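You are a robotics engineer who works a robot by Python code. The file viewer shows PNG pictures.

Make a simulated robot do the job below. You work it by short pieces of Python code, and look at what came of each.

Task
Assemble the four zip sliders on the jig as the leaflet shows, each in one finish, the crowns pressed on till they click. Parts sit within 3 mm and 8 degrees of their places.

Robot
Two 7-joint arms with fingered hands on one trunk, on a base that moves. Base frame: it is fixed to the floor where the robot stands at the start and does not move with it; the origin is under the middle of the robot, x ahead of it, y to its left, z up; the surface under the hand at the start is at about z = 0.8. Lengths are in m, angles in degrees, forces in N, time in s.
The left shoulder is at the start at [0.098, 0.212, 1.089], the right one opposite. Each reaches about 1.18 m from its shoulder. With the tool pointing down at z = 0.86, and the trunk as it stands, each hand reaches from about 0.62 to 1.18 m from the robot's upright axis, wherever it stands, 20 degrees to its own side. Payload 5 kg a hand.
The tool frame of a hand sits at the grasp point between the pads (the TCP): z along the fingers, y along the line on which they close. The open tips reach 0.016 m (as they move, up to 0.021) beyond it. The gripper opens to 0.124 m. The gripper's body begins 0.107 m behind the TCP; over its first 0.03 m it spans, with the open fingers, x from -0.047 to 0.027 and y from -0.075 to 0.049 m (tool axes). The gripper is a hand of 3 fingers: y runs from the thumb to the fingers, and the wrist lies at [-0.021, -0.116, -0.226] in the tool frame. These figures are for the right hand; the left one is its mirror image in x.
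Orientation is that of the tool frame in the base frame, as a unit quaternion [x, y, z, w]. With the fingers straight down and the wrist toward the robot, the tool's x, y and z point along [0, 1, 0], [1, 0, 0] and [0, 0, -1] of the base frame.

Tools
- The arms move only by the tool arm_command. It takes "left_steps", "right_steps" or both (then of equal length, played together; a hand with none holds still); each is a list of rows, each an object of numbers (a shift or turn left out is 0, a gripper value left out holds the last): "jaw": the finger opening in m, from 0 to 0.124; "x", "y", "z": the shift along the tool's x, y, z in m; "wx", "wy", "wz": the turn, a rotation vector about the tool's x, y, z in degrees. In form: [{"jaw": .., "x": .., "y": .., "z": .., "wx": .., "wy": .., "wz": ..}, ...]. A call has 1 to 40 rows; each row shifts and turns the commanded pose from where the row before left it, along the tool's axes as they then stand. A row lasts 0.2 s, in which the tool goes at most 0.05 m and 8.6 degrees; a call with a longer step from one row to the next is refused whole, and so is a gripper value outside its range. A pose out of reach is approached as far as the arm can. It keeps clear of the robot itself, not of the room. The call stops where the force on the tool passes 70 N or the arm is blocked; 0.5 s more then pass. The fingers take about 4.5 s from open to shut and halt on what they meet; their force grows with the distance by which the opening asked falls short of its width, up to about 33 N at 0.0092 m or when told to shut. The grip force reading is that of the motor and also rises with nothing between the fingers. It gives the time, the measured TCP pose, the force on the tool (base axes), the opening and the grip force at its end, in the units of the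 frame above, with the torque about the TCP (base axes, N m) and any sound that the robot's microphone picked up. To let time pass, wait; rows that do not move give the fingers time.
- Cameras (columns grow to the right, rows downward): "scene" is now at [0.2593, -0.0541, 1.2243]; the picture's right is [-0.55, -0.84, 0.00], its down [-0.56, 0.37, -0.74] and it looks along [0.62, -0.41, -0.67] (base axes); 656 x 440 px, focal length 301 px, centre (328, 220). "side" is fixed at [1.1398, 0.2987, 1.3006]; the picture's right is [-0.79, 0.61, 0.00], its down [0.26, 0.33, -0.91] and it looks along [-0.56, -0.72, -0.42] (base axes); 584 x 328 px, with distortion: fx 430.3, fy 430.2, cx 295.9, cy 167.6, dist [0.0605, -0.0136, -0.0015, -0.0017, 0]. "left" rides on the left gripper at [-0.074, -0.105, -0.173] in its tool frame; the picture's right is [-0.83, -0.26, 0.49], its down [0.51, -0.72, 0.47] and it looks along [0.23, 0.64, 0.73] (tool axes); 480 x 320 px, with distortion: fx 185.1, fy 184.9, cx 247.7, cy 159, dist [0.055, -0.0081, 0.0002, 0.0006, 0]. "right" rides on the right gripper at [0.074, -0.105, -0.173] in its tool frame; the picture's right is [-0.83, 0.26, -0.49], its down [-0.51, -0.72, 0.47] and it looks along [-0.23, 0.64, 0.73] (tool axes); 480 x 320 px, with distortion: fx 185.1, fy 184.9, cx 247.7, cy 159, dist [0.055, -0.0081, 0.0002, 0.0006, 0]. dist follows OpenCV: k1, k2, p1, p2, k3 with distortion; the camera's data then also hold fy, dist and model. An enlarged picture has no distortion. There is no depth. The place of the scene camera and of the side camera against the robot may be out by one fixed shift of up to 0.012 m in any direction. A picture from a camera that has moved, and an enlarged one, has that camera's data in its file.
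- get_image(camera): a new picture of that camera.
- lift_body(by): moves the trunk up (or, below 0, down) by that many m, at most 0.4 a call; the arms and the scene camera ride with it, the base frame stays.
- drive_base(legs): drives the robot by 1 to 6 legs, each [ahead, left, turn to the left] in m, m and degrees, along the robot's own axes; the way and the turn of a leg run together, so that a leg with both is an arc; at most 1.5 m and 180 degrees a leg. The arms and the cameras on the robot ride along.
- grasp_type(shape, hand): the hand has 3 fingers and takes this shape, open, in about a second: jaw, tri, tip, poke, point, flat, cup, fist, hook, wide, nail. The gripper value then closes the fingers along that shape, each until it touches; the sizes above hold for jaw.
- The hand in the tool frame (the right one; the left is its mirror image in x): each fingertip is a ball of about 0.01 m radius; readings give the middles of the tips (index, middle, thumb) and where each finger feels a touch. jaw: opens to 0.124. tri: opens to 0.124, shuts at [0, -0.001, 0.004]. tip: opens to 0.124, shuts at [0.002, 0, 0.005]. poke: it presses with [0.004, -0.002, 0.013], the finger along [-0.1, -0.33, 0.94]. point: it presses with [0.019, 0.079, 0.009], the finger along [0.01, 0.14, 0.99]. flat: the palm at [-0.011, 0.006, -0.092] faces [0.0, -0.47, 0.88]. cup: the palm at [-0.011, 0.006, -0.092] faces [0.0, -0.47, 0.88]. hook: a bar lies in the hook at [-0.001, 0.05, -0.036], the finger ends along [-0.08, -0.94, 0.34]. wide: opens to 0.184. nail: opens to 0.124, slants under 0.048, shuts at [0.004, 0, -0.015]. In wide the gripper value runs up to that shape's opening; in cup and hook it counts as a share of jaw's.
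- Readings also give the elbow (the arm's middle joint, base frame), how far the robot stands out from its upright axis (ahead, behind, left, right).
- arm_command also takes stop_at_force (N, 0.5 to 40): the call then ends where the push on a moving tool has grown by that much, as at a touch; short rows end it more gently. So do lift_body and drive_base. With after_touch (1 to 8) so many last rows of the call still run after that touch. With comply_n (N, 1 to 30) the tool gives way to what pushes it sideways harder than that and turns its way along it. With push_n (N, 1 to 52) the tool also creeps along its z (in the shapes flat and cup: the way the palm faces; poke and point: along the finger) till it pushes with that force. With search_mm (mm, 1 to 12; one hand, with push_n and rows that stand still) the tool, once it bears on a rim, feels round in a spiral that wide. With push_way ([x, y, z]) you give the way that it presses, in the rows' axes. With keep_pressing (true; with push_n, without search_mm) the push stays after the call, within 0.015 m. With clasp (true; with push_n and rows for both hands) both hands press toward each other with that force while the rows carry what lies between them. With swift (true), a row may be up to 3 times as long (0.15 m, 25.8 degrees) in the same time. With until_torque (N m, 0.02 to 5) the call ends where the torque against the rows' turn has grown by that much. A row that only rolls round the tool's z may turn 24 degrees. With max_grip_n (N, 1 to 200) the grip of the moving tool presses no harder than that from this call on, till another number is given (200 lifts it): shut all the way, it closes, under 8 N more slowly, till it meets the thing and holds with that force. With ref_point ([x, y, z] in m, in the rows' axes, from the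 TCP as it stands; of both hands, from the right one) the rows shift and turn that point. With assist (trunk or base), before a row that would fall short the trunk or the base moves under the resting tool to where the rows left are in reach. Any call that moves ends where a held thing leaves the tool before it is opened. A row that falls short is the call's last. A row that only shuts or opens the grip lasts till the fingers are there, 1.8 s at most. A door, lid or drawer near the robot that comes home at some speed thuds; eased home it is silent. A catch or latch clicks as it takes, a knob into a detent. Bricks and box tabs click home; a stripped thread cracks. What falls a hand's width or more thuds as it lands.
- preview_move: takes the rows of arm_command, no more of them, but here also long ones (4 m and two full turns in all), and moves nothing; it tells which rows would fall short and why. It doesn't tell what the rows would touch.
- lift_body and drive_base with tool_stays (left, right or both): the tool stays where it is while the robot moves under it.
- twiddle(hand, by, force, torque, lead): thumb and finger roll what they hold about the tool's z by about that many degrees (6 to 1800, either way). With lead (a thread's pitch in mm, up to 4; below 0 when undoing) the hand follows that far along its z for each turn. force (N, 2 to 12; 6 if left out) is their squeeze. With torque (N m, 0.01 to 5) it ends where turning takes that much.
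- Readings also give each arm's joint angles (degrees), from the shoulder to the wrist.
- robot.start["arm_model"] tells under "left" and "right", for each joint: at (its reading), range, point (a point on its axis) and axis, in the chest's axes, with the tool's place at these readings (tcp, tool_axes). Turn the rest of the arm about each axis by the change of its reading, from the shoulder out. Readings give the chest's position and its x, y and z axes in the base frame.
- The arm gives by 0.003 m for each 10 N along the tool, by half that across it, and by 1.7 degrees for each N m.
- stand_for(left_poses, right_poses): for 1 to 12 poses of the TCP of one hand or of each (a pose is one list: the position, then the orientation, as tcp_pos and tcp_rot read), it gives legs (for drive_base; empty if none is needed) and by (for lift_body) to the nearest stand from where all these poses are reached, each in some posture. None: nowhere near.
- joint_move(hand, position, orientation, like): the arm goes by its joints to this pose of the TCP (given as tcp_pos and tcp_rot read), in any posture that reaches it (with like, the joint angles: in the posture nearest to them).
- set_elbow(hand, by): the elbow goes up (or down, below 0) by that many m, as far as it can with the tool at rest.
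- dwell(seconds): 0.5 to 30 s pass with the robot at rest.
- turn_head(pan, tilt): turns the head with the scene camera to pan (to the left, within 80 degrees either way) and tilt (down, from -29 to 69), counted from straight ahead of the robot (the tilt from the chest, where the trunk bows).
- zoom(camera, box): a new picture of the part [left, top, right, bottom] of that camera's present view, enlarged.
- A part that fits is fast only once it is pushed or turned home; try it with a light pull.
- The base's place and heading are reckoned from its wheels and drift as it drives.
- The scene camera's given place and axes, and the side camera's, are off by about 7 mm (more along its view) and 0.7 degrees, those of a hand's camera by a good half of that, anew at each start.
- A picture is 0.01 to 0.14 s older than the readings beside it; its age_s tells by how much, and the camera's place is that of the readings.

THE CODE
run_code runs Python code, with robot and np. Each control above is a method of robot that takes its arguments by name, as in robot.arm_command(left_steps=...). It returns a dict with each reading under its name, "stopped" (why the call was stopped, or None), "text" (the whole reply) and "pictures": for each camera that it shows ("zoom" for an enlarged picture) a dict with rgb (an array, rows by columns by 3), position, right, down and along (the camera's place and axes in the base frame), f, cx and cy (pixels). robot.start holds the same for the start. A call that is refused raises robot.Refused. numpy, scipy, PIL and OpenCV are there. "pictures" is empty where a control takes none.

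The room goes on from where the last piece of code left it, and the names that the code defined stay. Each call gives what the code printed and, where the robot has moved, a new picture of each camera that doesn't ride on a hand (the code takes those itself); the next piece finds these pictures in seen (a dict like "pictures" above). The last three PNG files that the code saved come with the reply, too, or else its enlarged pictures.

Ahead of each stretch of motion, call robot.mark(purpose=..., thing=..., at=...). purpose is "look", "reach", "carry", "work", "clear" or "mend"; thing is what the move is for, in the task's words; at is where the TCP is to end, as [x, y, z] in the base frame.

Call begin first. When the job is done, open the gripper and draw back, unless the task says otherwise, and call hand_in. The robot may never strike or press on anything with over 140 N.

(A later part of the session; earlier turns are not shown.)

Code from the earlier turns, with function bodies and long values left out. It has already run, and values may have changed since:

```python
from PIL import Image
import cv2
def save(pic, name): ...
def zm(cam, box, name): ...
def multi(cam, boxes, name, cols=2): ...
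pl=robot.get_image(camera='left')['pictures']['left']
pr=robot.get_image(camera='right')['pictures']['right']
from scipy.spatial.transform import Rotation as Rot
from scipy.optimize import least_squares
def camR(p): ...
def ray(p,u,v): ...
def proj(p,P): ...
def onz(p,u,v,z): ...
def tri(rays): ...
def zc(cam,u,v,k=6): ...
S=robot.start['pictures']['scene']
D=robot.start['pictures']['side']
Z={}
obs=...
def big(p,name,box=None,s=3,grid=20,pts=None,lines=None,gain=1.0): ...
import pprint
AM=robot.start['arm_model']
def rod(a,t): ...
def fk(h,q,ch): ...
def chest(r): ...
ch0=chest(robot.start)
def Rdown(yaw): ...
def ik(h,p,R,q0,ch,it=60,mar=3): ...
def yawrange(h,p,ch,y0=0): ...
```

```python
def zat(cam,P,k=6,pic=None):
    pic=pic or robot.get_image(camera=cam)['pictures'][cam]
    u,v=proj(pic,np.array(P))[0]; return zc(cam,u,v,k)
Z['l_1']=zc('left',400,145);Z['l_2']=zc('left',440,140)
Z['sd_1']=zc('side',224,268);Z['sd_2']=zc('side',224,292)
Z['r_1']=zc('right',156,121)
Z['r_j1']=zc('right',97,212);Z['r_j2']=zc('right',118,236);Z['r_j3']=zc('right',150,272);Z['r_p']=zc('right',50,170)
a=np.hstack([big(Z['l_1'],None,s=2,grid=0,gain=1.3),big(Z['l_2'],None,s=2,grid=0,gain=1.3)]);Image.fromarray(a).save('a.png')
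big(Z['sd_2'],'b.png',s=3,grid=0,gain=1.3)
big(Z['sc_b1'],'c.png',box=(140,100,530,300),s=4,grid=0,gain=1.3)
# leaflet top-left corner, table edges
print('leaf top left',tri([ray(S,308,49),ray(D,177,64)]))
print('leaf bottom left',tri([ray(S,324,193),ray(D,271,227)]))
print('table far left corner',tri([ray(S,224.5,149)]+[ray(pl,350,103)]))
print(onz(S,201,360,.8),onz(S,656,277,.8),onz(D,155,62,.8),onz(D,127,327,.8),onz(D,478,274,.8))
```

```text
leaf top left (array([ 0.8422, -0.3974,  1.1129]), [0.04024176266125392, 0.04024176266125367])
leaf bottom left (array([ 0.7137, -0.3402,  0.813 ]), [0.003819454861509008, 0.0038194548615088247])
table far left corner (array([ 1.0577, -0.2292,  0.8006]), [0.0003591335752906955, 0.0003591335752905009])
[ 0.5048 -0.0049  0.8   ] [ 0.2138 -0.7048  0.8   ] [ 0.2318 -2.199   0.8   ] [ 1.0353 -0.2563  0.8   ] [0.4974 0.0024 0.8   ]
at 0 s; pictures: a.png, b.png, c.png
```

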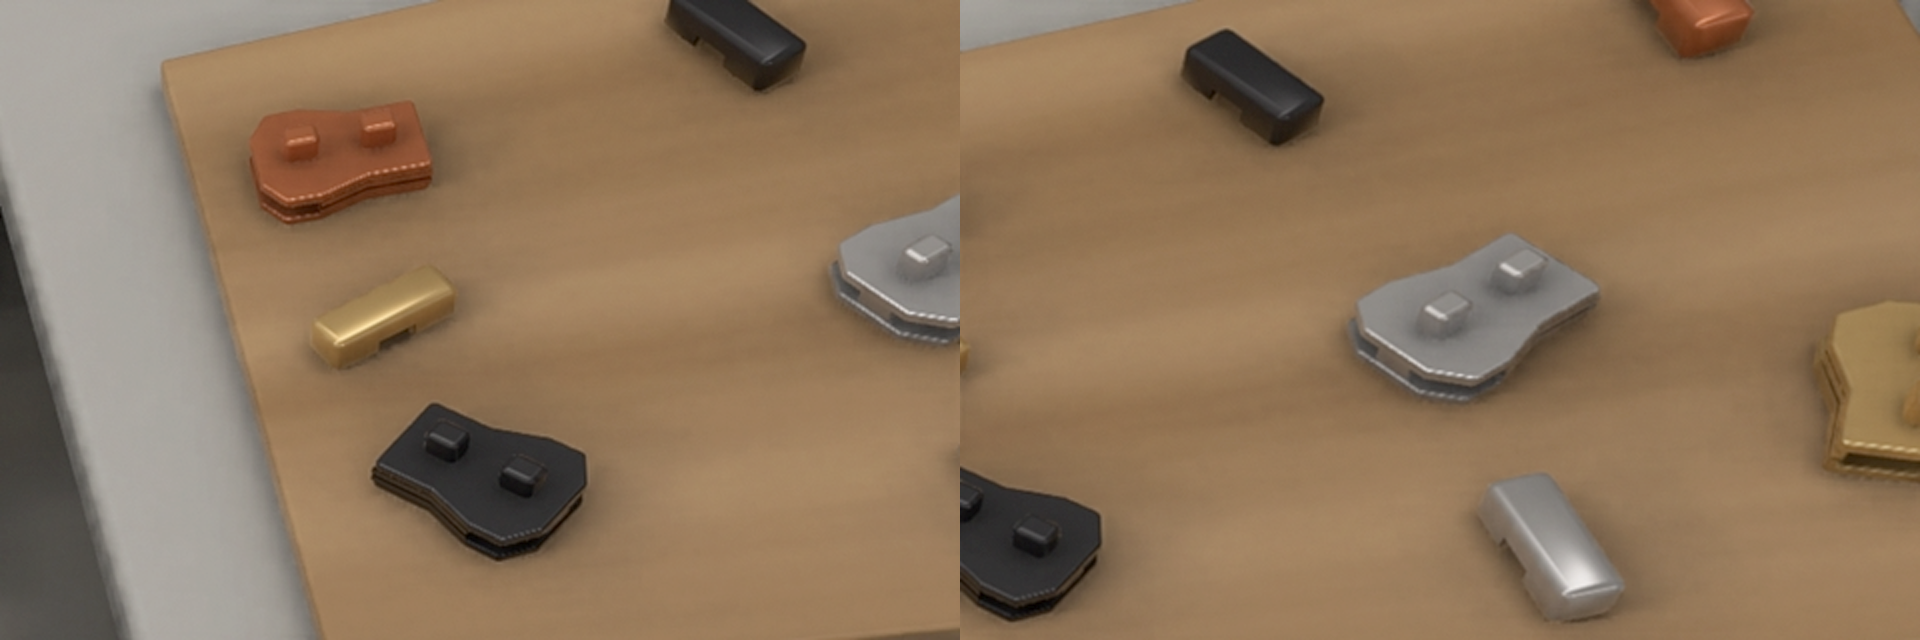

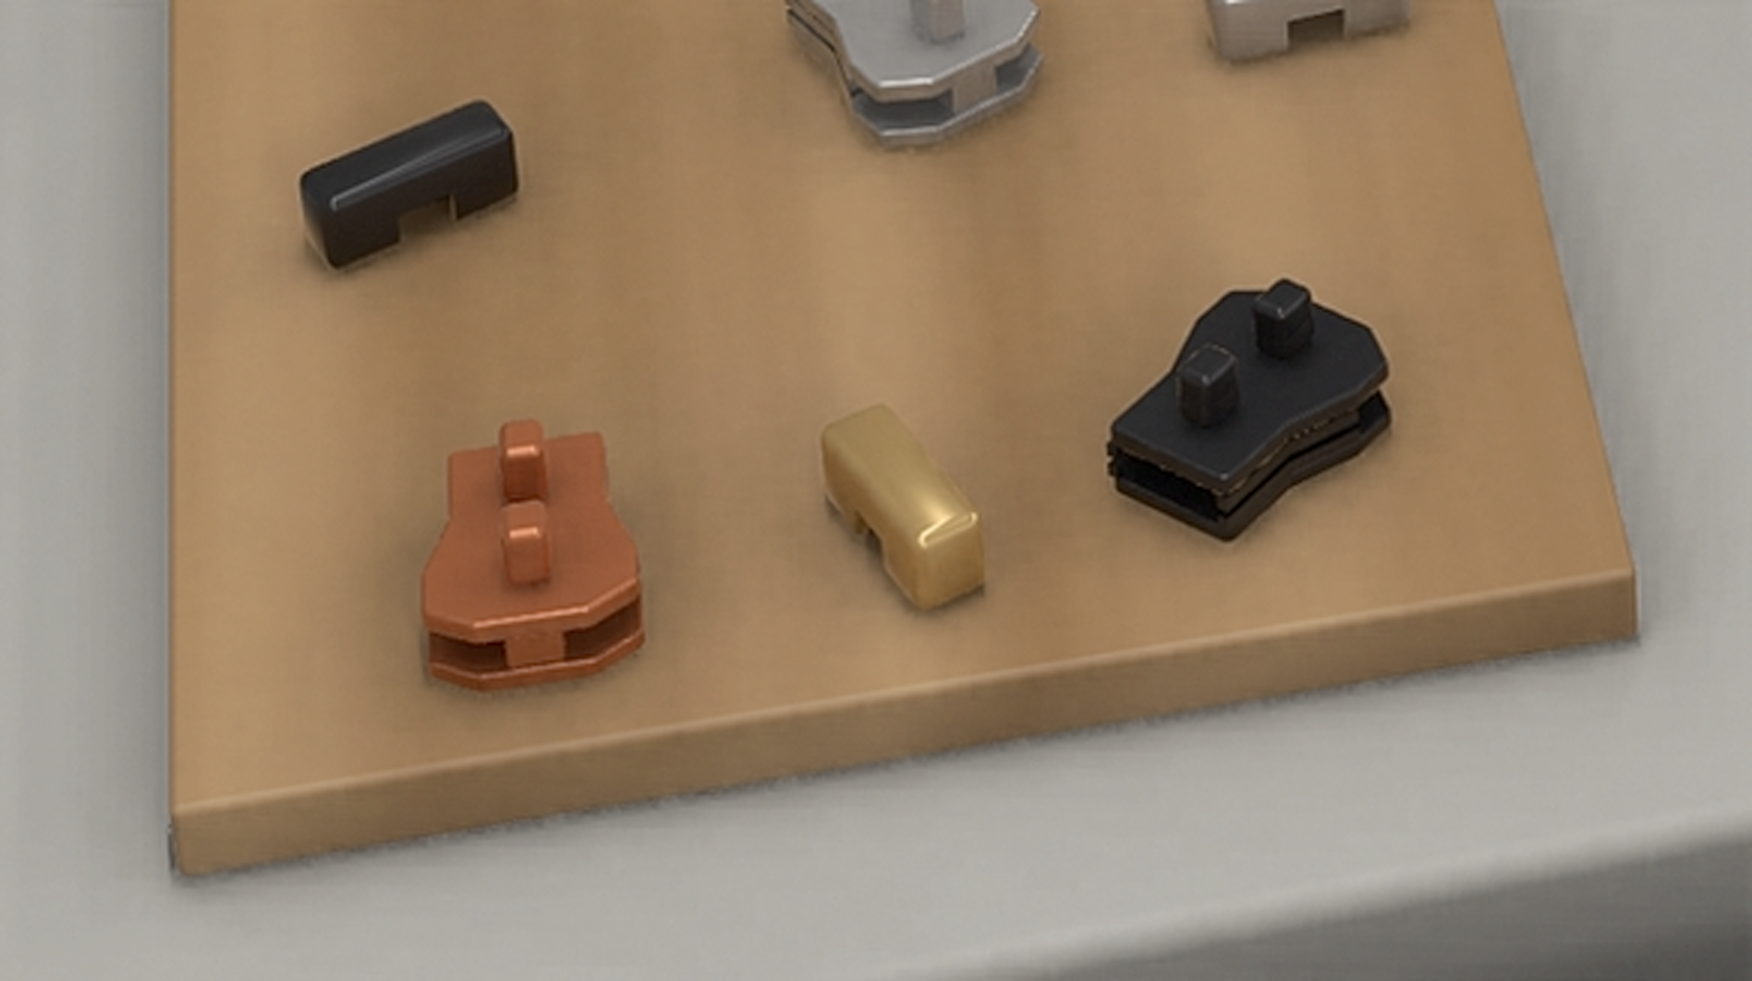

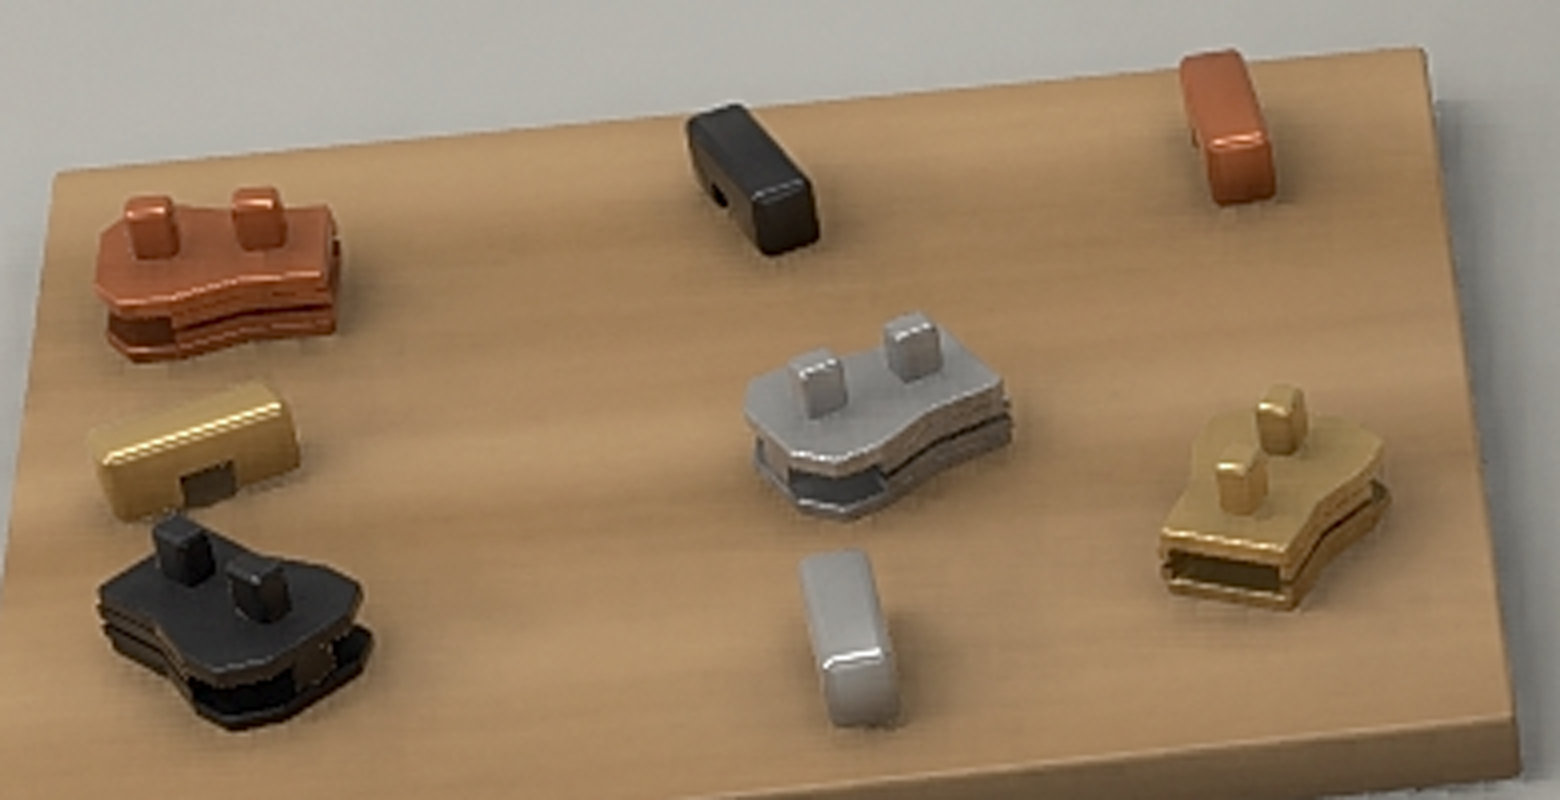

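```python
print('leaf top left',tri([ray(S,308,49),ray(pr,244,81)]))
CAMOF={'sc':'scene','sd':'side','l':'left','r':'right'}
for k,p in Z.items(): p['cam']=CAMOF[k.split('_')[0]]; p['st']=0; p['name']=k
PAR={};PRI={}
def setp(name,val,sig=None):
    PAR[name]=np.atleast_1d(np.array(val,float)).copy()
    if sig is not None: PRI[name]=(PAR[name].copy(),np.ones_like(PAR[name])*np.array(sig,float))
# units: mm and degrees for all parameters
for c in('scene','side'): setp('cam_'+c,[0]*6,[8,8,10,.7,.7,.7])
for c in('left','right'): setp('cam_'+c,[0]*6,[2.5,2.5,4,.4,.4,.4])
def campose(p):
    if '_R' not in p: p['_R']=camR(p)
    R=p['_R'];c=PAR['cam_'+p['cam']]
    o=np.array(p['position'])*1000+R@c[:3];R=R@Rot.from_rotvec(np.radians(c[3:])).as_matrix()
    k='e_%s_%d'%(p['cam'],p['st'])
    if k in PAR:
        e=PAR[k];o=o+e[:3];R=Rot.from_rotvec(np.radians(e[3:])).as_matrix()@R
    if p['st']==0 and 'base0' in PAR and p['cam']!='side':
        b=PAR['base0'];Rb=Rot.from_rotvec(np.radians(b[3:])).as_matrix();o=Rb@o+b[:3];R=Rb@R
    return o,R
def prj(p,P,cp=None):
    o,R=cp or campose(p);q=(np.atleast_2d(P)-o)@R
    return np.c_[p['cx']+p['f']*q[:,0]/q[:,2]-.5,p['cy']+p['f']*q[:,1]/q[:,2]-.5]
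def cray(p,u,v):
    o,R=campose(p);d=R@np.array([(u+.5-p['cx'])/p['f'],(v+.5-p['cy'])/p['f'],1]);return o,d/np.linalg.norm(d)
def conz(p,u,v,z):
    o,d=cray(p,u,v);return o+d*(z-o[2])/d[2]
def pose(v): return np.array(v[:3]),Rot.from_euler('ZYX',v[3:6],degrees=True).as_matrix()
def unpose(t,R): return np.r_[t,Rot.from_matrix(R).as_euler('ZYX',degrees=True)]
def W(name,P):
    t,R=pose(PAR[name]);return np.asarray(P,float)@R.T+t
def solve(free,resf,loss='soft_l1',fs=1.0,show=True,nfev=30):
    # free: {name: indices or None}
    idx=[(n,i) for n,ii in free.items() for i in (range(len(PAR[n])) if ii is None else ii)]
    x0=np.array([PAR[n][i] for n,i in idx])
    def f(dx):
        x=x0+dx
        for (n,i),v in zip(idx,x):PAR[n][i]=v
        r=resf()/fs
        r=np.sign(r)*np.sqrt(np.log1p(r*r)) if loss=='cauchy' else np.sign(r)*np.sqrt(2*(np.sqrt(1+r*r)-1))
        return np.r_[r,[(PAR[n][i]-PRI[n][0][i])/PRI[n][1][i] for n,i in idx if n in PRI]]
    def jac(dx):
        f0=f(dx);J=np.zeros((len(f0),len(dx)))
        for j in range(len(dx)):
            d=dx.copy();d[j]+=1e-4;J[:,j]=(f(d)-f0)/1e-4
        return J
    s=least_squares(f,np.zeros(len(x0)),jac,method='lm',max_nfev=nfev,xtol=1e-4,ftol=1e-5);f(s.x)
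    sd=np.sqrt(np.diag(np.linalg.pinv(s.jac.T@s.jac)))
    if show:
        r=resf();print('n',len(r),'median|r| %.2f'%np.median(abs(r)))
        for n in free: print(' ',n,np.round(PAR[n],2),'+-',np.round([sd[j] for j,(m,i) in enumerate(idx) if m==n],2))
    return sd
# jig frame: origin on plate top, centred, x=0 at the posts' front face, +x to the back, +y left
setp('jig',[580,-390,810,-22,0,0])
# pitch, post w, post l, post h, tongue top z, tongue thick, tongue len, tongue w, chamfer, label x0, label x1, label w
setp('jigs',[56,10,14,42,40,3,25,10,2,-48,-22,48])
setp('b1',[870,-262,810,-24,0,0]);setp('b1s',[130,148,8])
setp('b2',[610,-150,810,-24,0,0]);setp('b2s',[170,125,8])
def lab(i,c):
    s=PAR['jigs'];return W('jig',[s[10] if c[0]=='T' else s[9],(1.5-i)*s[0]+(1 if c[1]=='L' else -1)*s[11]/2,0])
def post(i,x,y,z):
    s=PAR['jigs'];return W('jig',[x*s[2],(1.5-i)*s[0]+y*s[1]/2,z*s[3]])
def tong(i,k,y,bot=0):
    s=PAR['jigs'];x,w={0:(0,s[7]/2),1:(-s[6]+s[8],s[7]/2),2:(-s[6],s[7]/2-s[8])}[k];return W('jig',[x,(1.5-i)*s[0]+y*w,s[4]-bot*s[5]])
def brd(n,x,y,bot=0): s=PAR[n+'s'];return W(n,[x*s[0]/2,y*s[1]/2,-bot*s[2]])
O=[]
def ob(k,f,a,uv,sc=1): O.append((Z[k],f,a,(np.array(uv)+.5)/sc-.5))
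for c,uv in zip(('TL','TR','BR','BL'),[(354,587),(656,543),(689,638),(380,685)]): ob('sc_jig1',lab,(0,c),uv,2)
for c,uv in zip(('TL','TR','BR','BL'),[(714,535),(1006,492),(1048,585),(749,630)]): ob('sc_jig1',lab,(1,c),uv,2)
for c,uv in zip(('TL','TR','BR','BL'),[(684,519),(961,479),(1019,566),(736,608)]): ob('sc_jig2',lab,(3,c),uv,2)
for a,uv in [((0,1,1,1),(429,219)),((0,1,-1,1),(486,213)),((0,0,-1,1),(503,264)),((0,0,1,1),(443,271)),((0,0,1,0),(446,465)),((0,0,-1,0),(501,458))]: ob('sc_jig1',post,a,uv,2)
for a,uv in [((3,1,1,1),(751,167)),((3,1,-1,1),(805,160)),((3,0,-1,1),(837,209)),((3,0,1,0),(737,407))]: ob('sc_jig2',post,a,uv,2)
for a,uv in [((0,0,1),(445,281)),((0,0,-1),(502,274)),((0,1,1),(473,372)),((0,2,1),(490,383)),((0,2,-1),(526,378)),((0,1,-1),(533,364)),((0,2,1,1),(490,397))]: ob('sc_jig1',tong,a,uv,2)
for a,uv in [((0,'TL'),(129,59)),((0,'TR'),(169,105)),((0,'BR'),(137,124)),((0,'BL'),(98,78)),((3,'TL'),(276,240)),((3,'TR'),(316,289)),((3,'BL'),(247,262))]: ob('r_jig',lab,a,uv)
for a,uv in [((3,1,-1,1),(377,72)),((3,1,1,1),(388,89)),((3,0,1,1),(451,82)),((3,0,-1,1),(441,65)),((3,1,1,0),(389,270)),((1,1,1,1),(551,349)),((1,0,1,1),(620,340)),((1,1,1,0),(551,546)),((0,1,1,1),(645,502))]: ob('sd_jig',post,a,uv,2)
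ob('sd_jig',lab,(3,'TL'),(597,292),2);ob('sd_jig',lab,(3,'BL'),(695,280),2);ob('sd_jig',tong,(3,2,1),(566,73),2)
for n,xy in dict(A=(1,1),B=(1,-1),C=(-1,-1),D=(-1,1)).items():
    for k,uv in obs[n].items(): ob(k,brd,('b1',)+xy,uv)
ob('sc_b1',brd,('b1',-1,1,1),(134,334));ob('sc_b1',brd,('b1',-1,-1,1),(520,294));ob('sd_b1',brd,('b1',-1,1,1),(482,254))
def ptres(): return np.concatenate([prj(p,f(*a))[0]-uv for p,f,a,uv in O])
solve({'jig':[0,1,2,3],'jigs':None,'b1':[0,1,2,3],'b1s':None,'cam_scene':None,'cam_side':None,'cam_left':None,'cam_right':None},ptres,nfev=100)
big(Z['sc_b2'],'a.png',s=2,grid=50);big(Z['sd_b2'],'b.png',s=2,grid=50)
Image.fromarray(np.hstack([big(Z['r_j1'],None,s=2,grid=50),big(Z['r_p'],None,s=2,grid=50)])).save('c.png')
```

```text
leaf top left (array([ 0.863 , -0.4034,  1.0657]), [0.0021671315508656882, 0.0021671315508651826])
n 132 median|r| 0.38
  jig [ 582.98 -388.85  811.59  -22.84    0.      0.  ] +- [2.66 2.72 4.61 0.23]
  jigs [ 59.71   9.35  13.49  41.96  40.15   3.25  24.73   9.69   2.15 -46.94 -25.34  49.75] +- [0.53 0.23 0.25 0.41 0.44 0.48 0.38 0.36 0.23 0.47 0.33 0.48]
  b1 [ 876.18 -265.89  808.12  -24.56    0.      0.  ] +- [3.52 2.41 4.65 0.23]
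  b1s [128.84 149.01   6.91] +- [1.17 1.26 0.37]
  cam_scene [-0.48 -0.92 -1.01 -0.36  0.08  0.72] +- [3.07 3.61 3.44 0.15 0.21 0.16]
  cam_side [-5.89  4.16  3.6  -0.18 -0.24  0.26] +- [3.99 3.98 6.38 0.12 0.22 0.17]
  cam_left [-1.2   0.75 -4.57  0.15  0.26  0.35] +- [2.19 2.17 3.01 0.3  0.29 0.25]
  cam_right [ 0.15  0.22  4.07  0.26  0.28 -0.7 ] +- [2.27 2.24 2.81 0.22 0.25 0.24]
at 0 s; pictures: a.png, b.png, c.png
```

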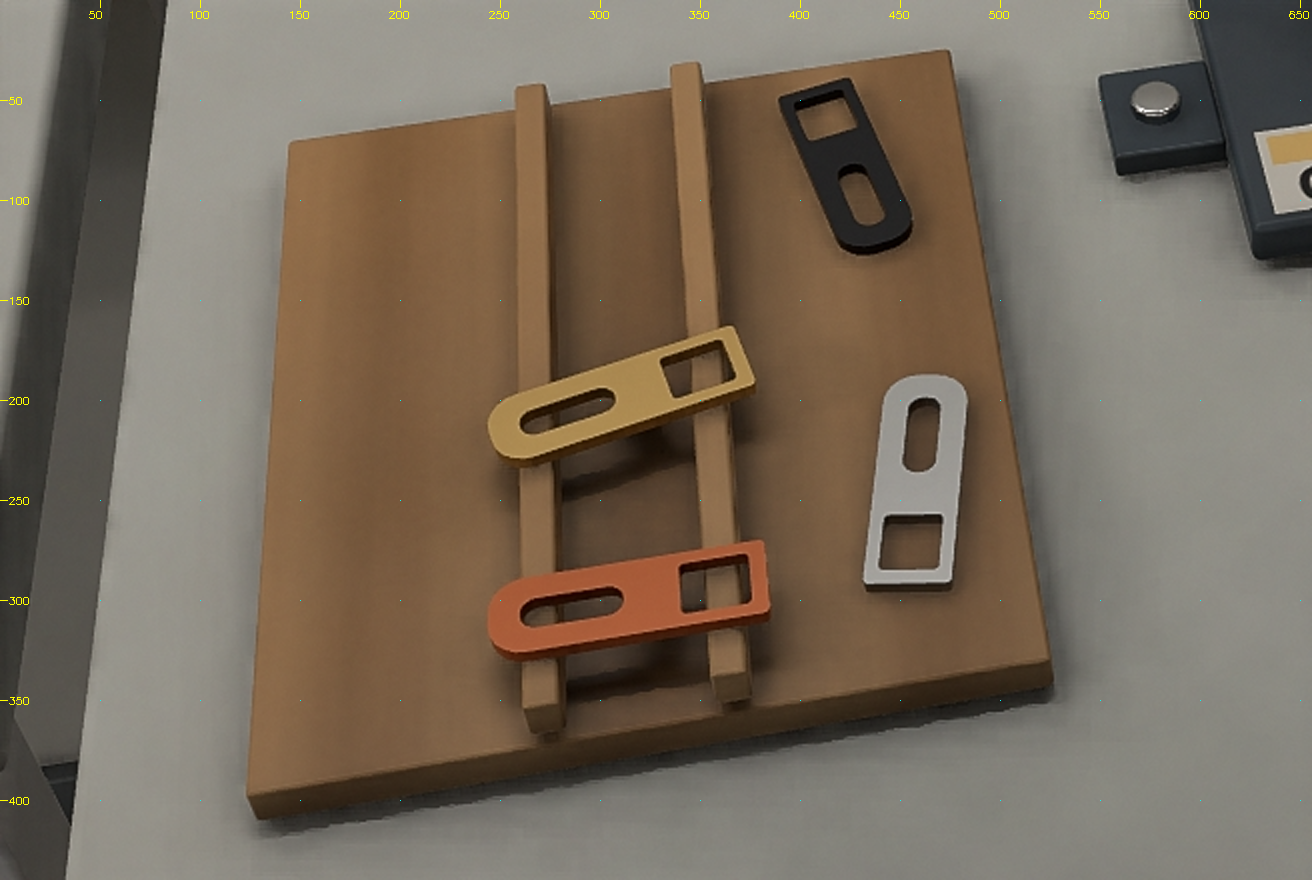

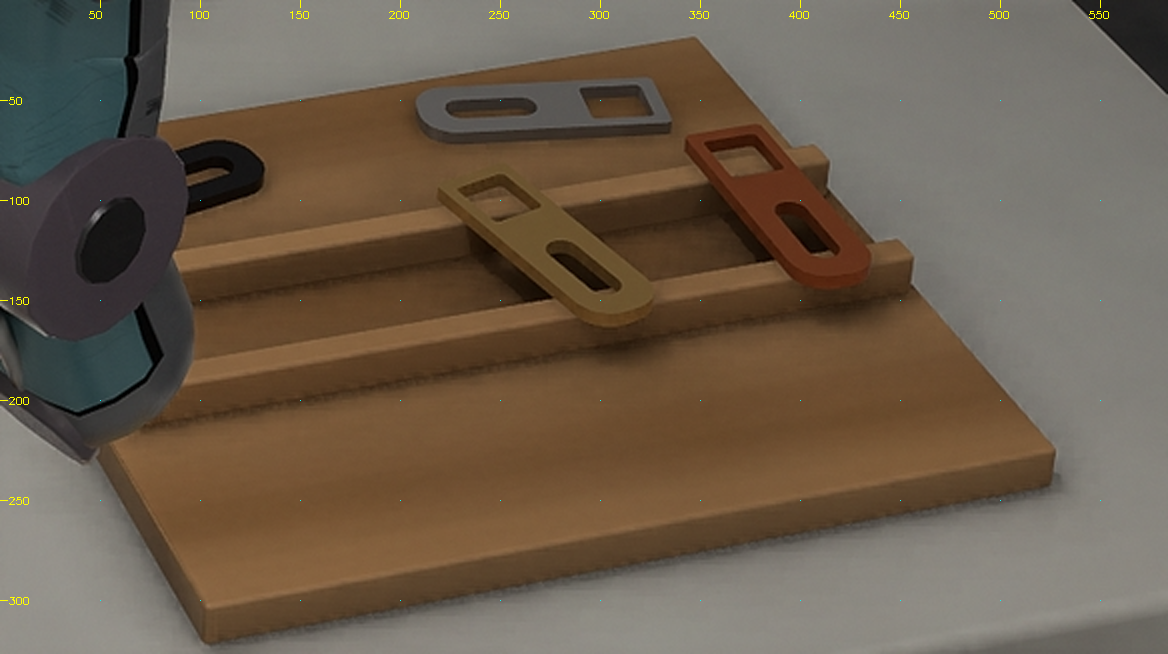

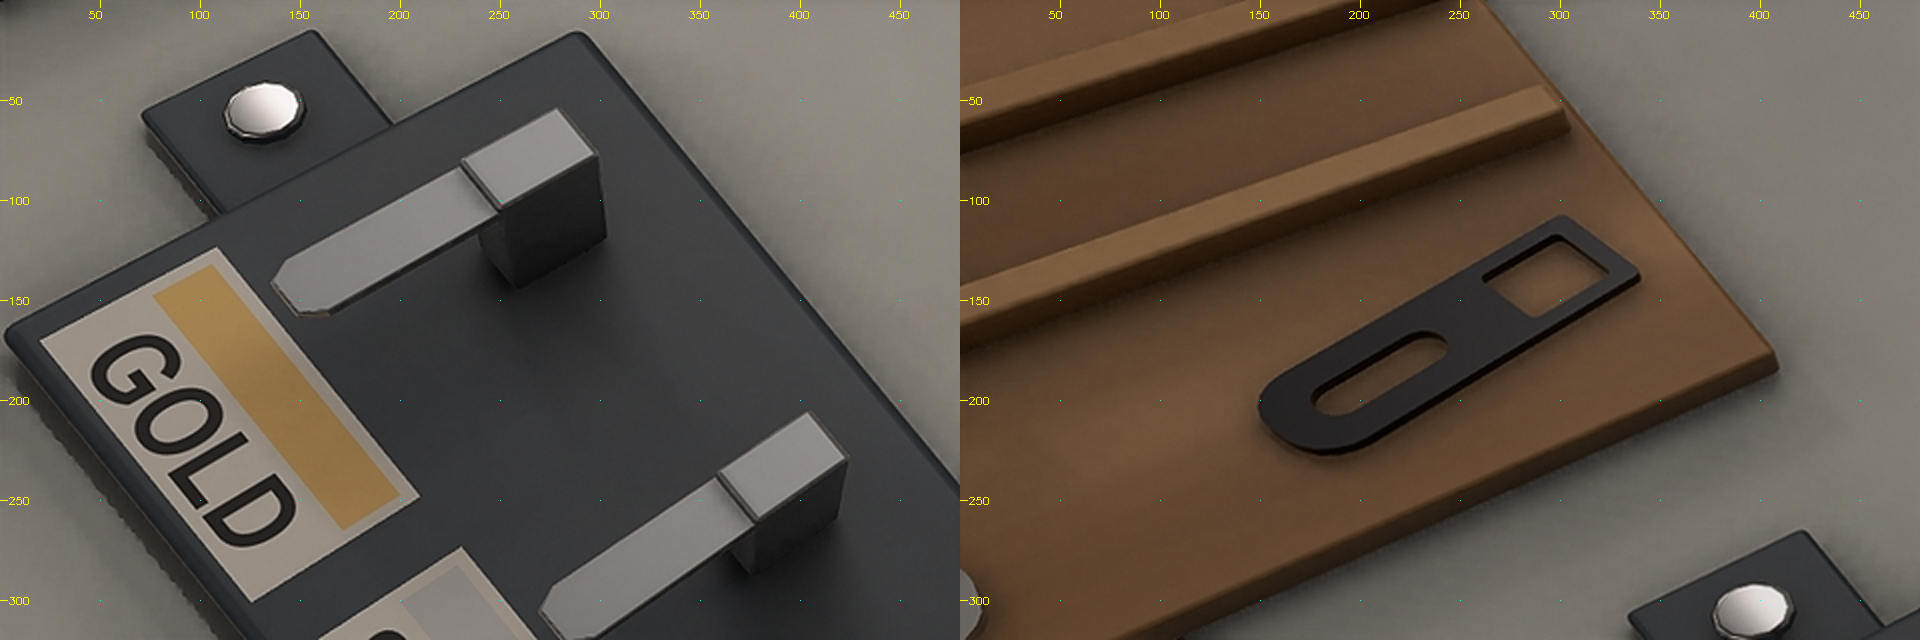

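```python
from scipy.ndimage import map_coordinates, gaussian_filter
from matplotlib.path import Path as MP
```

```text
Traceback (most recent call last):
  File "code10", line 3, in <module>
    from matplotlib.path import Path as MP
ModuleNotFoundError: No module named 'matplotlib'
at 0 s; pictures: none, as the robot has not moved
```

```python
from scipy.ndimage import map_coordinates, gaussian_filter
def rect(x0,x1,y0,y1): return np.array([[x0,y0],[x1,y0],[x1,y1],[x0,y1]],float)
def PR(poly,z0,z1,r=0.,holes=(),use='tbv',rb=None): return dict(poly=np.array(poly,float),z0=z0,z1=z1,r=r,rb=r if rb is None else rb,holes=[np.array(h,float)[::-1] for h in holes],use=use)
def sh_jig():
    s=PAR['jigs'];out=[]
    for i in range(4):
        y=(1.5-i)*s[0];w=s[7]/2;L=s[6];c=s[8]
        out.append(PR(rect(0,s[2],y-s[1]/2,y+s[1]/2),0,s[3],.5,use='tv'))
        out.append(PR([[0,y-w],[0,y+w],[-L+c,y+w],[-L,y+w-c],[-L,y-w+c],[-L+c,y-w]],s[4]-s[5],s[4],.25,use='tb'))
        out.append(PR(rect(s[9],s[10],y-s[11]/2,y+s[11]/2),-.01,0,0,use='d'))
    return out
def sh_b1(): s=PAR['b1s'];return [PR(rect(-s[0]/2,s[0]/2,-s[1]/2,s[1]/2),-s[2],0,.8,use='t')]
def sh_b2():
    s=PAR['b2s'];r=PAR['rail']
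    return [PR(rect(-s[0]/2,s[0]/2,-s[1]/2,s[1]/2),-s[2],0,.8,use='t')]+[PR(rect(-r[4]/2,r[4]/2,y-r[2]/2,y+r[2]/2),0,r[3],.5,use='t') for y in r[:2]]
def sh_body():
    w0,l1,l2,w1,l3,w2,L,w3,H,t,x1,x2,ll,lw,lh=PAR['bodys']
    P=[[0,-w0],[0,w0],[-l1,w0],[-l2,w1],[-l3,w2],[-L,w3],[-L,-w3],[-l3,-w2],[-l2,-w1],[-l1,-w0]]
    return [PR(P,H-t,H,.5,use='t'),PR(P,0,t,.5,use='b'),PR(P[:4]+P[-2:],t,H-t,0,use='')]+[PR(rect(-x-ll/2,-x+ll/2,-lw/2,lw/2),H,H+lh,.8,use='tv') for x in(x1,x2)]
def sh_crown():
    L,w,H=PAR['crowns'];return [PR(rect(-L/2,L/2,-w/2,w/2),0,H,1.3,rb=.5)]
def arc(cx,r,a0,a1,n=7): a=np.radians(np.linspace(a0,a1,n));return np.c_[cx+r*np.cos(a),r*np.sin(a)]
def sh_pull():
    L,w,t,a,b,ww,c,d,sw=PAR['pulls']
    return [PR(np.r_[[[0,w/2],[0,-w/2]],arc(L-w/2,w/2,-90,90,9)],0,t,.3,holes=[rect(a,b,-ww/2,ww/2),np.r_[arc(d-sw/2,sw/2,-90,90,5),arc(c+sw/2,sw/2,90,270,5)]],use='tb')]
setp('rail',[17,-15,6,8,166]);setp('bodys',[7.5,10,19.5,10.5,25,10.3,29,5.5,8.5,2,7,20,5,4,6]);setp('crowns',[22,7.5,9]);setp('pulls',[50,17,2.5,3,16,12,24,44,7])
def shape(n): return {'jig':sh_jig,'b1':sh_b1,'b2':sh_b2,'body':sh_body,'crown':sh_crown,'pull':sh_pull}[n.split('_')[0]]()
SHP={'jig':['jigs'],'b1':['b1s'],'b2':['b2s','rail'],'body':['bodys'],'crown':['crowns'],'pull':['pulls']}
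_ec={}
def ledges(n):
    k=n.split('_')[0];key=np.concatenate([PAR[x] for x in SHP[k]]).tobytes()
    if k in _ec and _ec[k][0]==key: return _ec[k][1]
    E=[]
    for pr_ in shape(n):
        for P in [pr_['poly']]+pr_['holes']:
            m=len(P);d=np.roll(P,-1,0)-P;N=np.c_[d[:,1],-d[:,0],np.zeros(m)];N/=np.linalg.norm(N,axis=1)[:,None]
            for i in range(m):
                a,b=P[i],P[(i+1)%m];u=pr_['use'];z0,z1=pr_['z0'],pr_['z1']
                if 't' in u:E.append([*a,z1,*b,z1,*N[i],0,0,1,pr_['r'],0])
                if 'd' in u:E.append([*a,z1,*b,z1,*N[i],0,0,1,0,3])
                if 'b' in u:E.append([*a,z0,*b,z0,*N[i],0,0,-1,pr_['rb'],1])
                if 'v' in u:E.append([*a,z0,*a,z1,*N[i],*N[i-1],pr_['r'],2])
    E=np.array(E);_ec[k]=(key,E);return E
def inpoly(P,q):
    x,y=q[:,0:1],q[:,1:2];a=P;b=np.roll(P,-1,0)
    c=((a[:,1]>y)!=(b[:,1]>y))&(x<(b[:,0]-a[:,0])*(y-a[:,1])/(b[:,1]-a[:,1]+1e-12)+a[:,0]);return c.sum(1)%2==1
def occluded(Pw,o,names,eps=1.0):
    occ=np.zeros(len(Pw),bool)
    for n in names:
        t,R=pose(PAR[n]);P=(Pw-t)@R;d=(o-t)@R-P;d/=np.linalg.norm(d,axis=1)[:,None]
        for q in shape(n):
            for z in(q['z0'],q['z1']):
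                s=(z-P[:,2])/d[:,2];X=P+d*s[:,None];ins=inpoly(q['poly'],X)
                for h in q['holes']:ins&=~inpoly(h,X)
                occ|=ins&(s>eps)
            for G in [q['poly']]+q['holes']:
                e=np.roll(G,-1,0)-G;den=d[:,0:1]*e[:,1]-d[:,1:2]*e[:,0]+1e-12;ax=G[:,0]-P[:,0:1];ay=G[:,1]-P[:,1:2]
                s=(ax*e[:,1]-ay*e[:,0])/den;u=(ax*d[:,1:2]-ay*d[:,0:1])/den;z=P[:,2:3]+s*d[:,2:3]
                occ|=((s>eps)&(u>=0)&(u<=1)&(z>q['z0'])&(z<q['z1'])).any(1)
    return occ
def lpts(n,ei,tt,m):
    E=ledges(n)[ei];n1,n2,r=E[:,6:9],E[:,9:12],E[:,12:13]
    return E[:,:3]+(E[:,3:6]-E[:,:3])*tt[:,None]-r*(n1+n2)/(1+(n1*n2).sum(1))[:,None]+r*m
def samples(p,n,others=(),step=3.):
    o,Rc=campose(p);t,R=pose(PAR[n]);ol=(o-t)@R;E=ledges(n)
    a=prj(p,W(n,E[:,:3]));b=prj(p,W(n,E[:,3:6]));L=np.linalg.norm(b-a,axis=1);L3=np.linalg.norm(E[:,3:6]-E[:,:3],axis=1)
    ei=[];tt=[]
    for i in range(len(E)):
        mg=min(.45,max(1.5/max(L[i],1e-3),E[i,12]*1.2/L3[i]));k=int(min(L[i]*(1-2*mg)/step,40))+1
        if L[i]<3:continue
        ei+=[i]*k;tt+=list(mg+(1-2*mg)*(np.arange(k)+.5)/k)
    if not ei: return None
    ei=np.array(ei);tt=np.array(tt);e=E[ei];X=e[:,:3]+(e[:,3:6]-e[:,:3])*tt[:,None];v=ol-X;v/=np.linalg.norm(v,axis=1)[:,None]
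    f1=(e[:,6:9]*v).sum(1);f2=(e[:,9:12]*v).sum(1);sil=(f1>0)!=(f2>0);vis=(f1>0)|(f2>0)
    nb=e[:,6:9]+e[:,9:12];nb/=np.linalg.norm(nb,axis=1)[:,None]
    m=np.cross(e[:,3:6]-e[:,:3],v);m/=np.linalg.norm(m,axis=1)[:,None];m*=np.sign((m*nb).sum(1))[:,None];m=np.where(sil[:,None],m,nb)
    Pw=W(n,lpts(n,ei,tt,m));uv=prj(p,Pw);h,w=p['rgb'].shape[:2]
    vis&=(uv[:,0]>4)&(uv[:,0]<w-5)&(uv[:,1]>4)&(uv[:,1]<h-5)&(((Pw-o)@Rc)[:,2]>0)
    if not vis.any():return None
    vis&=~occluded(W(n,X+nb*.05),o,set([n])|set(others),.3)
    for M in p.get('mask',[]): vis&=~inpoly(np.array(M,float),uv)
    for c,r in p.get('balls',[]):
        dd=o-Pw;dd/=np.linalg.norm(dd,axis=1)[:,None];s=((c-Pw)*dd).sum(1);vis&=~((np.linalg.norm(Pw+dd*np.maximum(s,0)[:,None]-c,axis=1)<r))
    if not vis.any():return None
    tg=(b-a)[ei];tg/=np.linalg.norm(tg,axis=1)[:,None]
    wt=np.where(sil|(e[:,13]==3),1.,.4)
    return dict(p=p,n=n,ei=ei[vis],tt=tt[vis],m=m[vis],uv=uv[vis],tg=tg[vis],nr=np.c_[-tg[:,1],tg[:,0]][vis],w=wt[vis])
def detect(s,rad=4,thr=2.0):
    p=s['p']
    if '_g' not in p: p['_g']=[gaussian_filter(255*(p['rgb'][:,:,c]/255.)**.75,.7).astype(np.float32) for c in range(3)]
    ds=np.arange(-rad-1,rad+1.01,.25);pr_=0
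    for k in(-1.5,0,1.5):
        X=s['uv'][:,None]+s['tg'][:,None]*k+s['nr'][:,None]*ds[None,:,None]
        pr_=pr_+np.stack([map_coordinates(g,[X[...,1],X[...,0]],order=1,mode='nearest') for g in p['_g']],-1)/3
    g=np.linalg.norm(pr_[:,4:]-pr_[:,:-4],axis=-1)/1.73;d=ds[2:-2];g=gaussian_filter(g,(0,1.2))
    pk=np.zeros_like(g,bool);pk[:,1:-1]=(g[:,1:-1]>=g[:,:-2])&(g[:,1:-1]>g[:,2:])
    sc=g*pk*np.exp(-.5*(d/(rad*.7))**2);j=np.clip(sc.argmax(1),1,len(d)-2);i=np.arange(len(j))
    a,b,c=g[i,j-1],g[i,j],g[i,j+1];off=d[j]+.25*np.clip(.5*(a-c)/(a-2*b+c-1e-9),-1,1);ok=(b>thr)&pk[i,j]
    s['q']=s['uv']+s['nr']*off[:,None];s['w']=s['w']*np.clip(b/8,.3,1)
    for k in('ei','tt','m','uv','tg','nr','w','q'):s[k]=s[k][ok]
    return s
def eres(SS):
    out=[];cps={}
    for s in SS:
        p=s['p'];n=s['n'];k=id(p)
        if k not in cps:
            ck=b''.join(PAR[x].tobytes() for x in('cam_'+p['cam'],'e_%s_%d'%(p['cam'],p['st']),'base0') if x in PAR)
            if p.get('_ck')!=ck: p['_ck']=ck;p['_cp']=campose(p)
            cps[k]=ck
        key=cps[k]+PAR[n].tobytes()+b''.join(PAR[x].tobytes() for x in SHP[n.split('_')[0]])
        if s.get('key')!=key:
            s['key']=key;s['r']=((prj(p,W(n,lpts(n,s['ei'],s['tt'],s['m'])),p['_cp'])-s['q'])*s['nr']).sum(1)*s['w']
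        out.append(s['r'])
    return np.concatenate(out)
def efit(pairs,free,rads=(5,3,2),occ=(),show=True,step=3.,pre=None,extra=None):
    for it,rad in enumerate(rads):
        if pre:pre()
        SS=[]
        for p,names in pairs:
            for n in names:
                near=[m for m in list(names)+list(occ) if m!=n and m!='b1' and (m in('jig','b2') or n in('jig','b1','b2') or np.linalg.norm(PAR[m][:3]-PAR[n][:3])<60)]
                s=samples(p,n,near,step)
                if s is not None:
                    s=detect(s,rad)
                    if len(s['ei']):SS.append(s)
        def rf():
            if pre:pre()
            r=eres(SS);return r if extra is None else np.r_[r,extra()]
        solve(free,rf,'cauchy',max(.5,rad/4),show and it==len(rads)-1,nfev=12)
    return SS
def overlay(p,names,box=None,s=3,gain=1.3,name=None,cen=None,half=(90,60),grid=0):
    h,w=p['rgb'].shape[:2]
    if cen is not None:
        u,v=prj(p,np.array(cen))[0];u=int(np.clip(u,half[0],w-half[0]));v=int(np.clip(v,half[1],h-half[1]));box=(u-half[0],v-half[1],u+half[0],v+half[1])
    box=box or(0,0,w,h);c=big(p,None,box,s,grid,gain=gain)
    for n in names:
        sm=samples(p,n,[m for m in names if m!=n and m!='b1'],2.)
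        if sm is None:continue
        for (u,v),wt in zip(sm['uv'],sm['w']):
            cv2.circle(c,(int(round(((u-box[0]+.5)*s-.5)*16)),int(round(((v-box[1]+.5)*s-.5)*16))),12,(0,255,0) if wt==1 else(0,200,255),-1,cv2.LINE_AA,4)
    if name:Image.fromarray(c).save(name)
    return c
def tile(ims,name,cols=2):
    h=max(i.shape[0] for i in ims);w=max(i.shape[1] for i in ims);rows=-(-len(ims)//cols);o=np.zeros((h*rows,w*cols,3),np.uint8)
    for k,i in enumerate(ims):o[k//cols*h:k//cols*h+i.shape[0],k%cols*w:k%cols*w+i.shape[1]]=i
    Image.fromarray(o).save(name)
# seeds
for a,uv in [((1,1),(289,141)),((1,-1),(948,48)),((-1,-1),(1050,657)),((-1,1),(246,794))]: ob('sc_b2',brd,('b2',)+a,uv,2)
for a,uv in [((1,1),(207,606)),((-1,-1),(696,36)),((-1,1),(1056,449))]: ob('sd_b2',brd,('b2',)+a,uv,2)
ob('r_p',brd,('b2',1,-1),(1775-960,350),2);ob('sd_b2',brd,('b2',1,1,1),(207,645),2)
solve({'jig':[0,1,2,3],'jigs':None,'b1':[0,1,2,3],'b1s':None,'b2':[0,1,2,3],'b2s':None,'cam_scene':None,'cam_side':None,'cam_left':None,'cam_right':None},ptres,nfev=100)
zb=PAR['b1'][2]
def seed(n,p,a,b,z,xa,h):  # a has local x = xa, b lies further along +x
    A=conz(p,*a,z+h);B=conz(p,*b,z+h);d=(B-A)/np.linalg.norm(B-A);o=A-d*xa;setp(n,[o[0],o[1],z,np.degrees(np.arctan2(d[1],d[0])),0,0]);print(n,PAR[n],np.linalg.norm(B-A))
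c4=lambda u,v:(140+u/4-.4,100+v/4-.4)
for n,a,b in [('body_G',(1280,395),(1238,458)),('body_S',(815,361),(911,324)),('body_C',(149,203),(256,194)),('body_K',(255,568),(179,527))]: seed(n,Z['sc_b1'],c4(*a),c4(*b),zb,-20,14.5)
for n,a,b in [('crown_G',(93,447),(280,392)),('crown_S',(853,660),(831,552)),('crown_C',(1237,141),(1209,51)),('crown_K',(782,189),(713,108))]: seed(n,Z['sc_b1'],c4(*a),c4(*b),zb,-10.5,9)
c2=lambda u,v:(u/2-.25,v/2-.25);z2=PAR['b2'][2]
for n,a,b,z in [('pull_G',(745,353),(489,432),8),('pull_C',(767,576),(488,618),8),('pull_S',(908,584),(927,374),0),('pull_K',(814,87),(879,244),0)]: seed(n,Z['sc_b2'],c2(*a),c2(*b),z2+z,0,2.5)
B1=['b1']+[k+'_'+c for k in('body','crown') for c in'GSCK'];B2=['b2']+['pull_'+c for c in'GSCK']
overlay(Z['sc_b1'],B1,(120,100,530,340),4,name='a.png');overlay(Z['sd_b1'],B1,None,3,name='b.png');overlay(Z['sc_b2'],B2,None,2,name='c.png');
```

```text
n 150 median|r| 0.33
  jig [ 583.32 -388.75  811.98  -22.84    0.      0.  ] +- [2.61 2.7  4.59 0.23]
  jigs [ 59.69   9.36  13.49  41.92  40.13   3.25  24.72   9.68   2.15 -46.96 -25.36  49.71] +- [0.52 0.23 0.25 0.4  0.44 0.48 0.38 0.36 0.23 0.46 0.32 0.47]
  b1 [ 876.28 -265.72  808.57  -24.56    0.      0.  ] +- [3.47 2.39 4.64 0.23]
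  b1s [128.66 148.93   6.89] +- [1.14 1.25 0.36]
  b2 [ 617.56 -149.41  809.43  -22.66    0.      0.  ] +- [2.48 2.22 4.6  0.24]
  b2s [148.36 128.66   7.55] +- [1.3  1.13 0.5 ]
  cam_scene [-0.56 -1.51 -0.96 -0.37  0.06  0.73] +- [2.96 3.48 3.34 0.14 0.2  0.16]
  cam_side [-6.02  4.77  4.37 -0.13 -0.24  0.27] +- [3.88 3.75 6.13 0.09 0.21 0.14]
  cam_left [-1.3   0.61 -4.44  0.17  0.26  0.35] +- [2.18 2.17 3.01 0.29 0.29 0.24]
  cam_right [ 0.07  0.38  3.83  0.32  0.29 -0.72] +- [2.25 2.23 2.81 0.21 0.24 0.24]
body_G [ 817.7468 -290.2858  808.5718  131.2715    0.        0.    ] 11.594805606846737
body_S [ 864.5023 -289.3366  808.5718  -86.4557    0.        0.    ] 11.028732064802346
body_C [ 921.7295 -242.8007  808.5718 -115.4742    0.        0.    ] 10.974079478427809
body_K [ 879.9373 -202.4434  808.5718   17.7374    0.        0.    ] 11.487215475172507
crown_G [ 898.0111 -215.7142  808.5718  -93.818     0.        0.    ] 19.53000280041694
crown_S [ 831.0572 -256.1728  808.5718  -18.7731    0.        0.    ] 19.059215759447607
crown_C [ 894.7837 -331.1311  808.5718  -18.4109    0.        0.    ] 19.208050832950942
crown_K [ 914.2588 -284.0282  808.5718   -2.4263    0.        0.    ] 19.248275006201563
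pull_G [ 602.9998 -165.0747  817.4295   78.7651    0.        0.    ] 45.32023697050791
pull_C [ 557.6114 -146.6151  817.4295   66.3924    0.        0.    ] 45.164375152834786
pull_S [ 548.7013 -167.2585  809.4295  -32.8506    0.        0.    ] 45.57319678290247
pull_K [ 663.8076 -209.0412  809.4295  168.1785    0.        0.    ] 45.13105502400039
at 0 s; pictures: a.png, b.png, c.png
```

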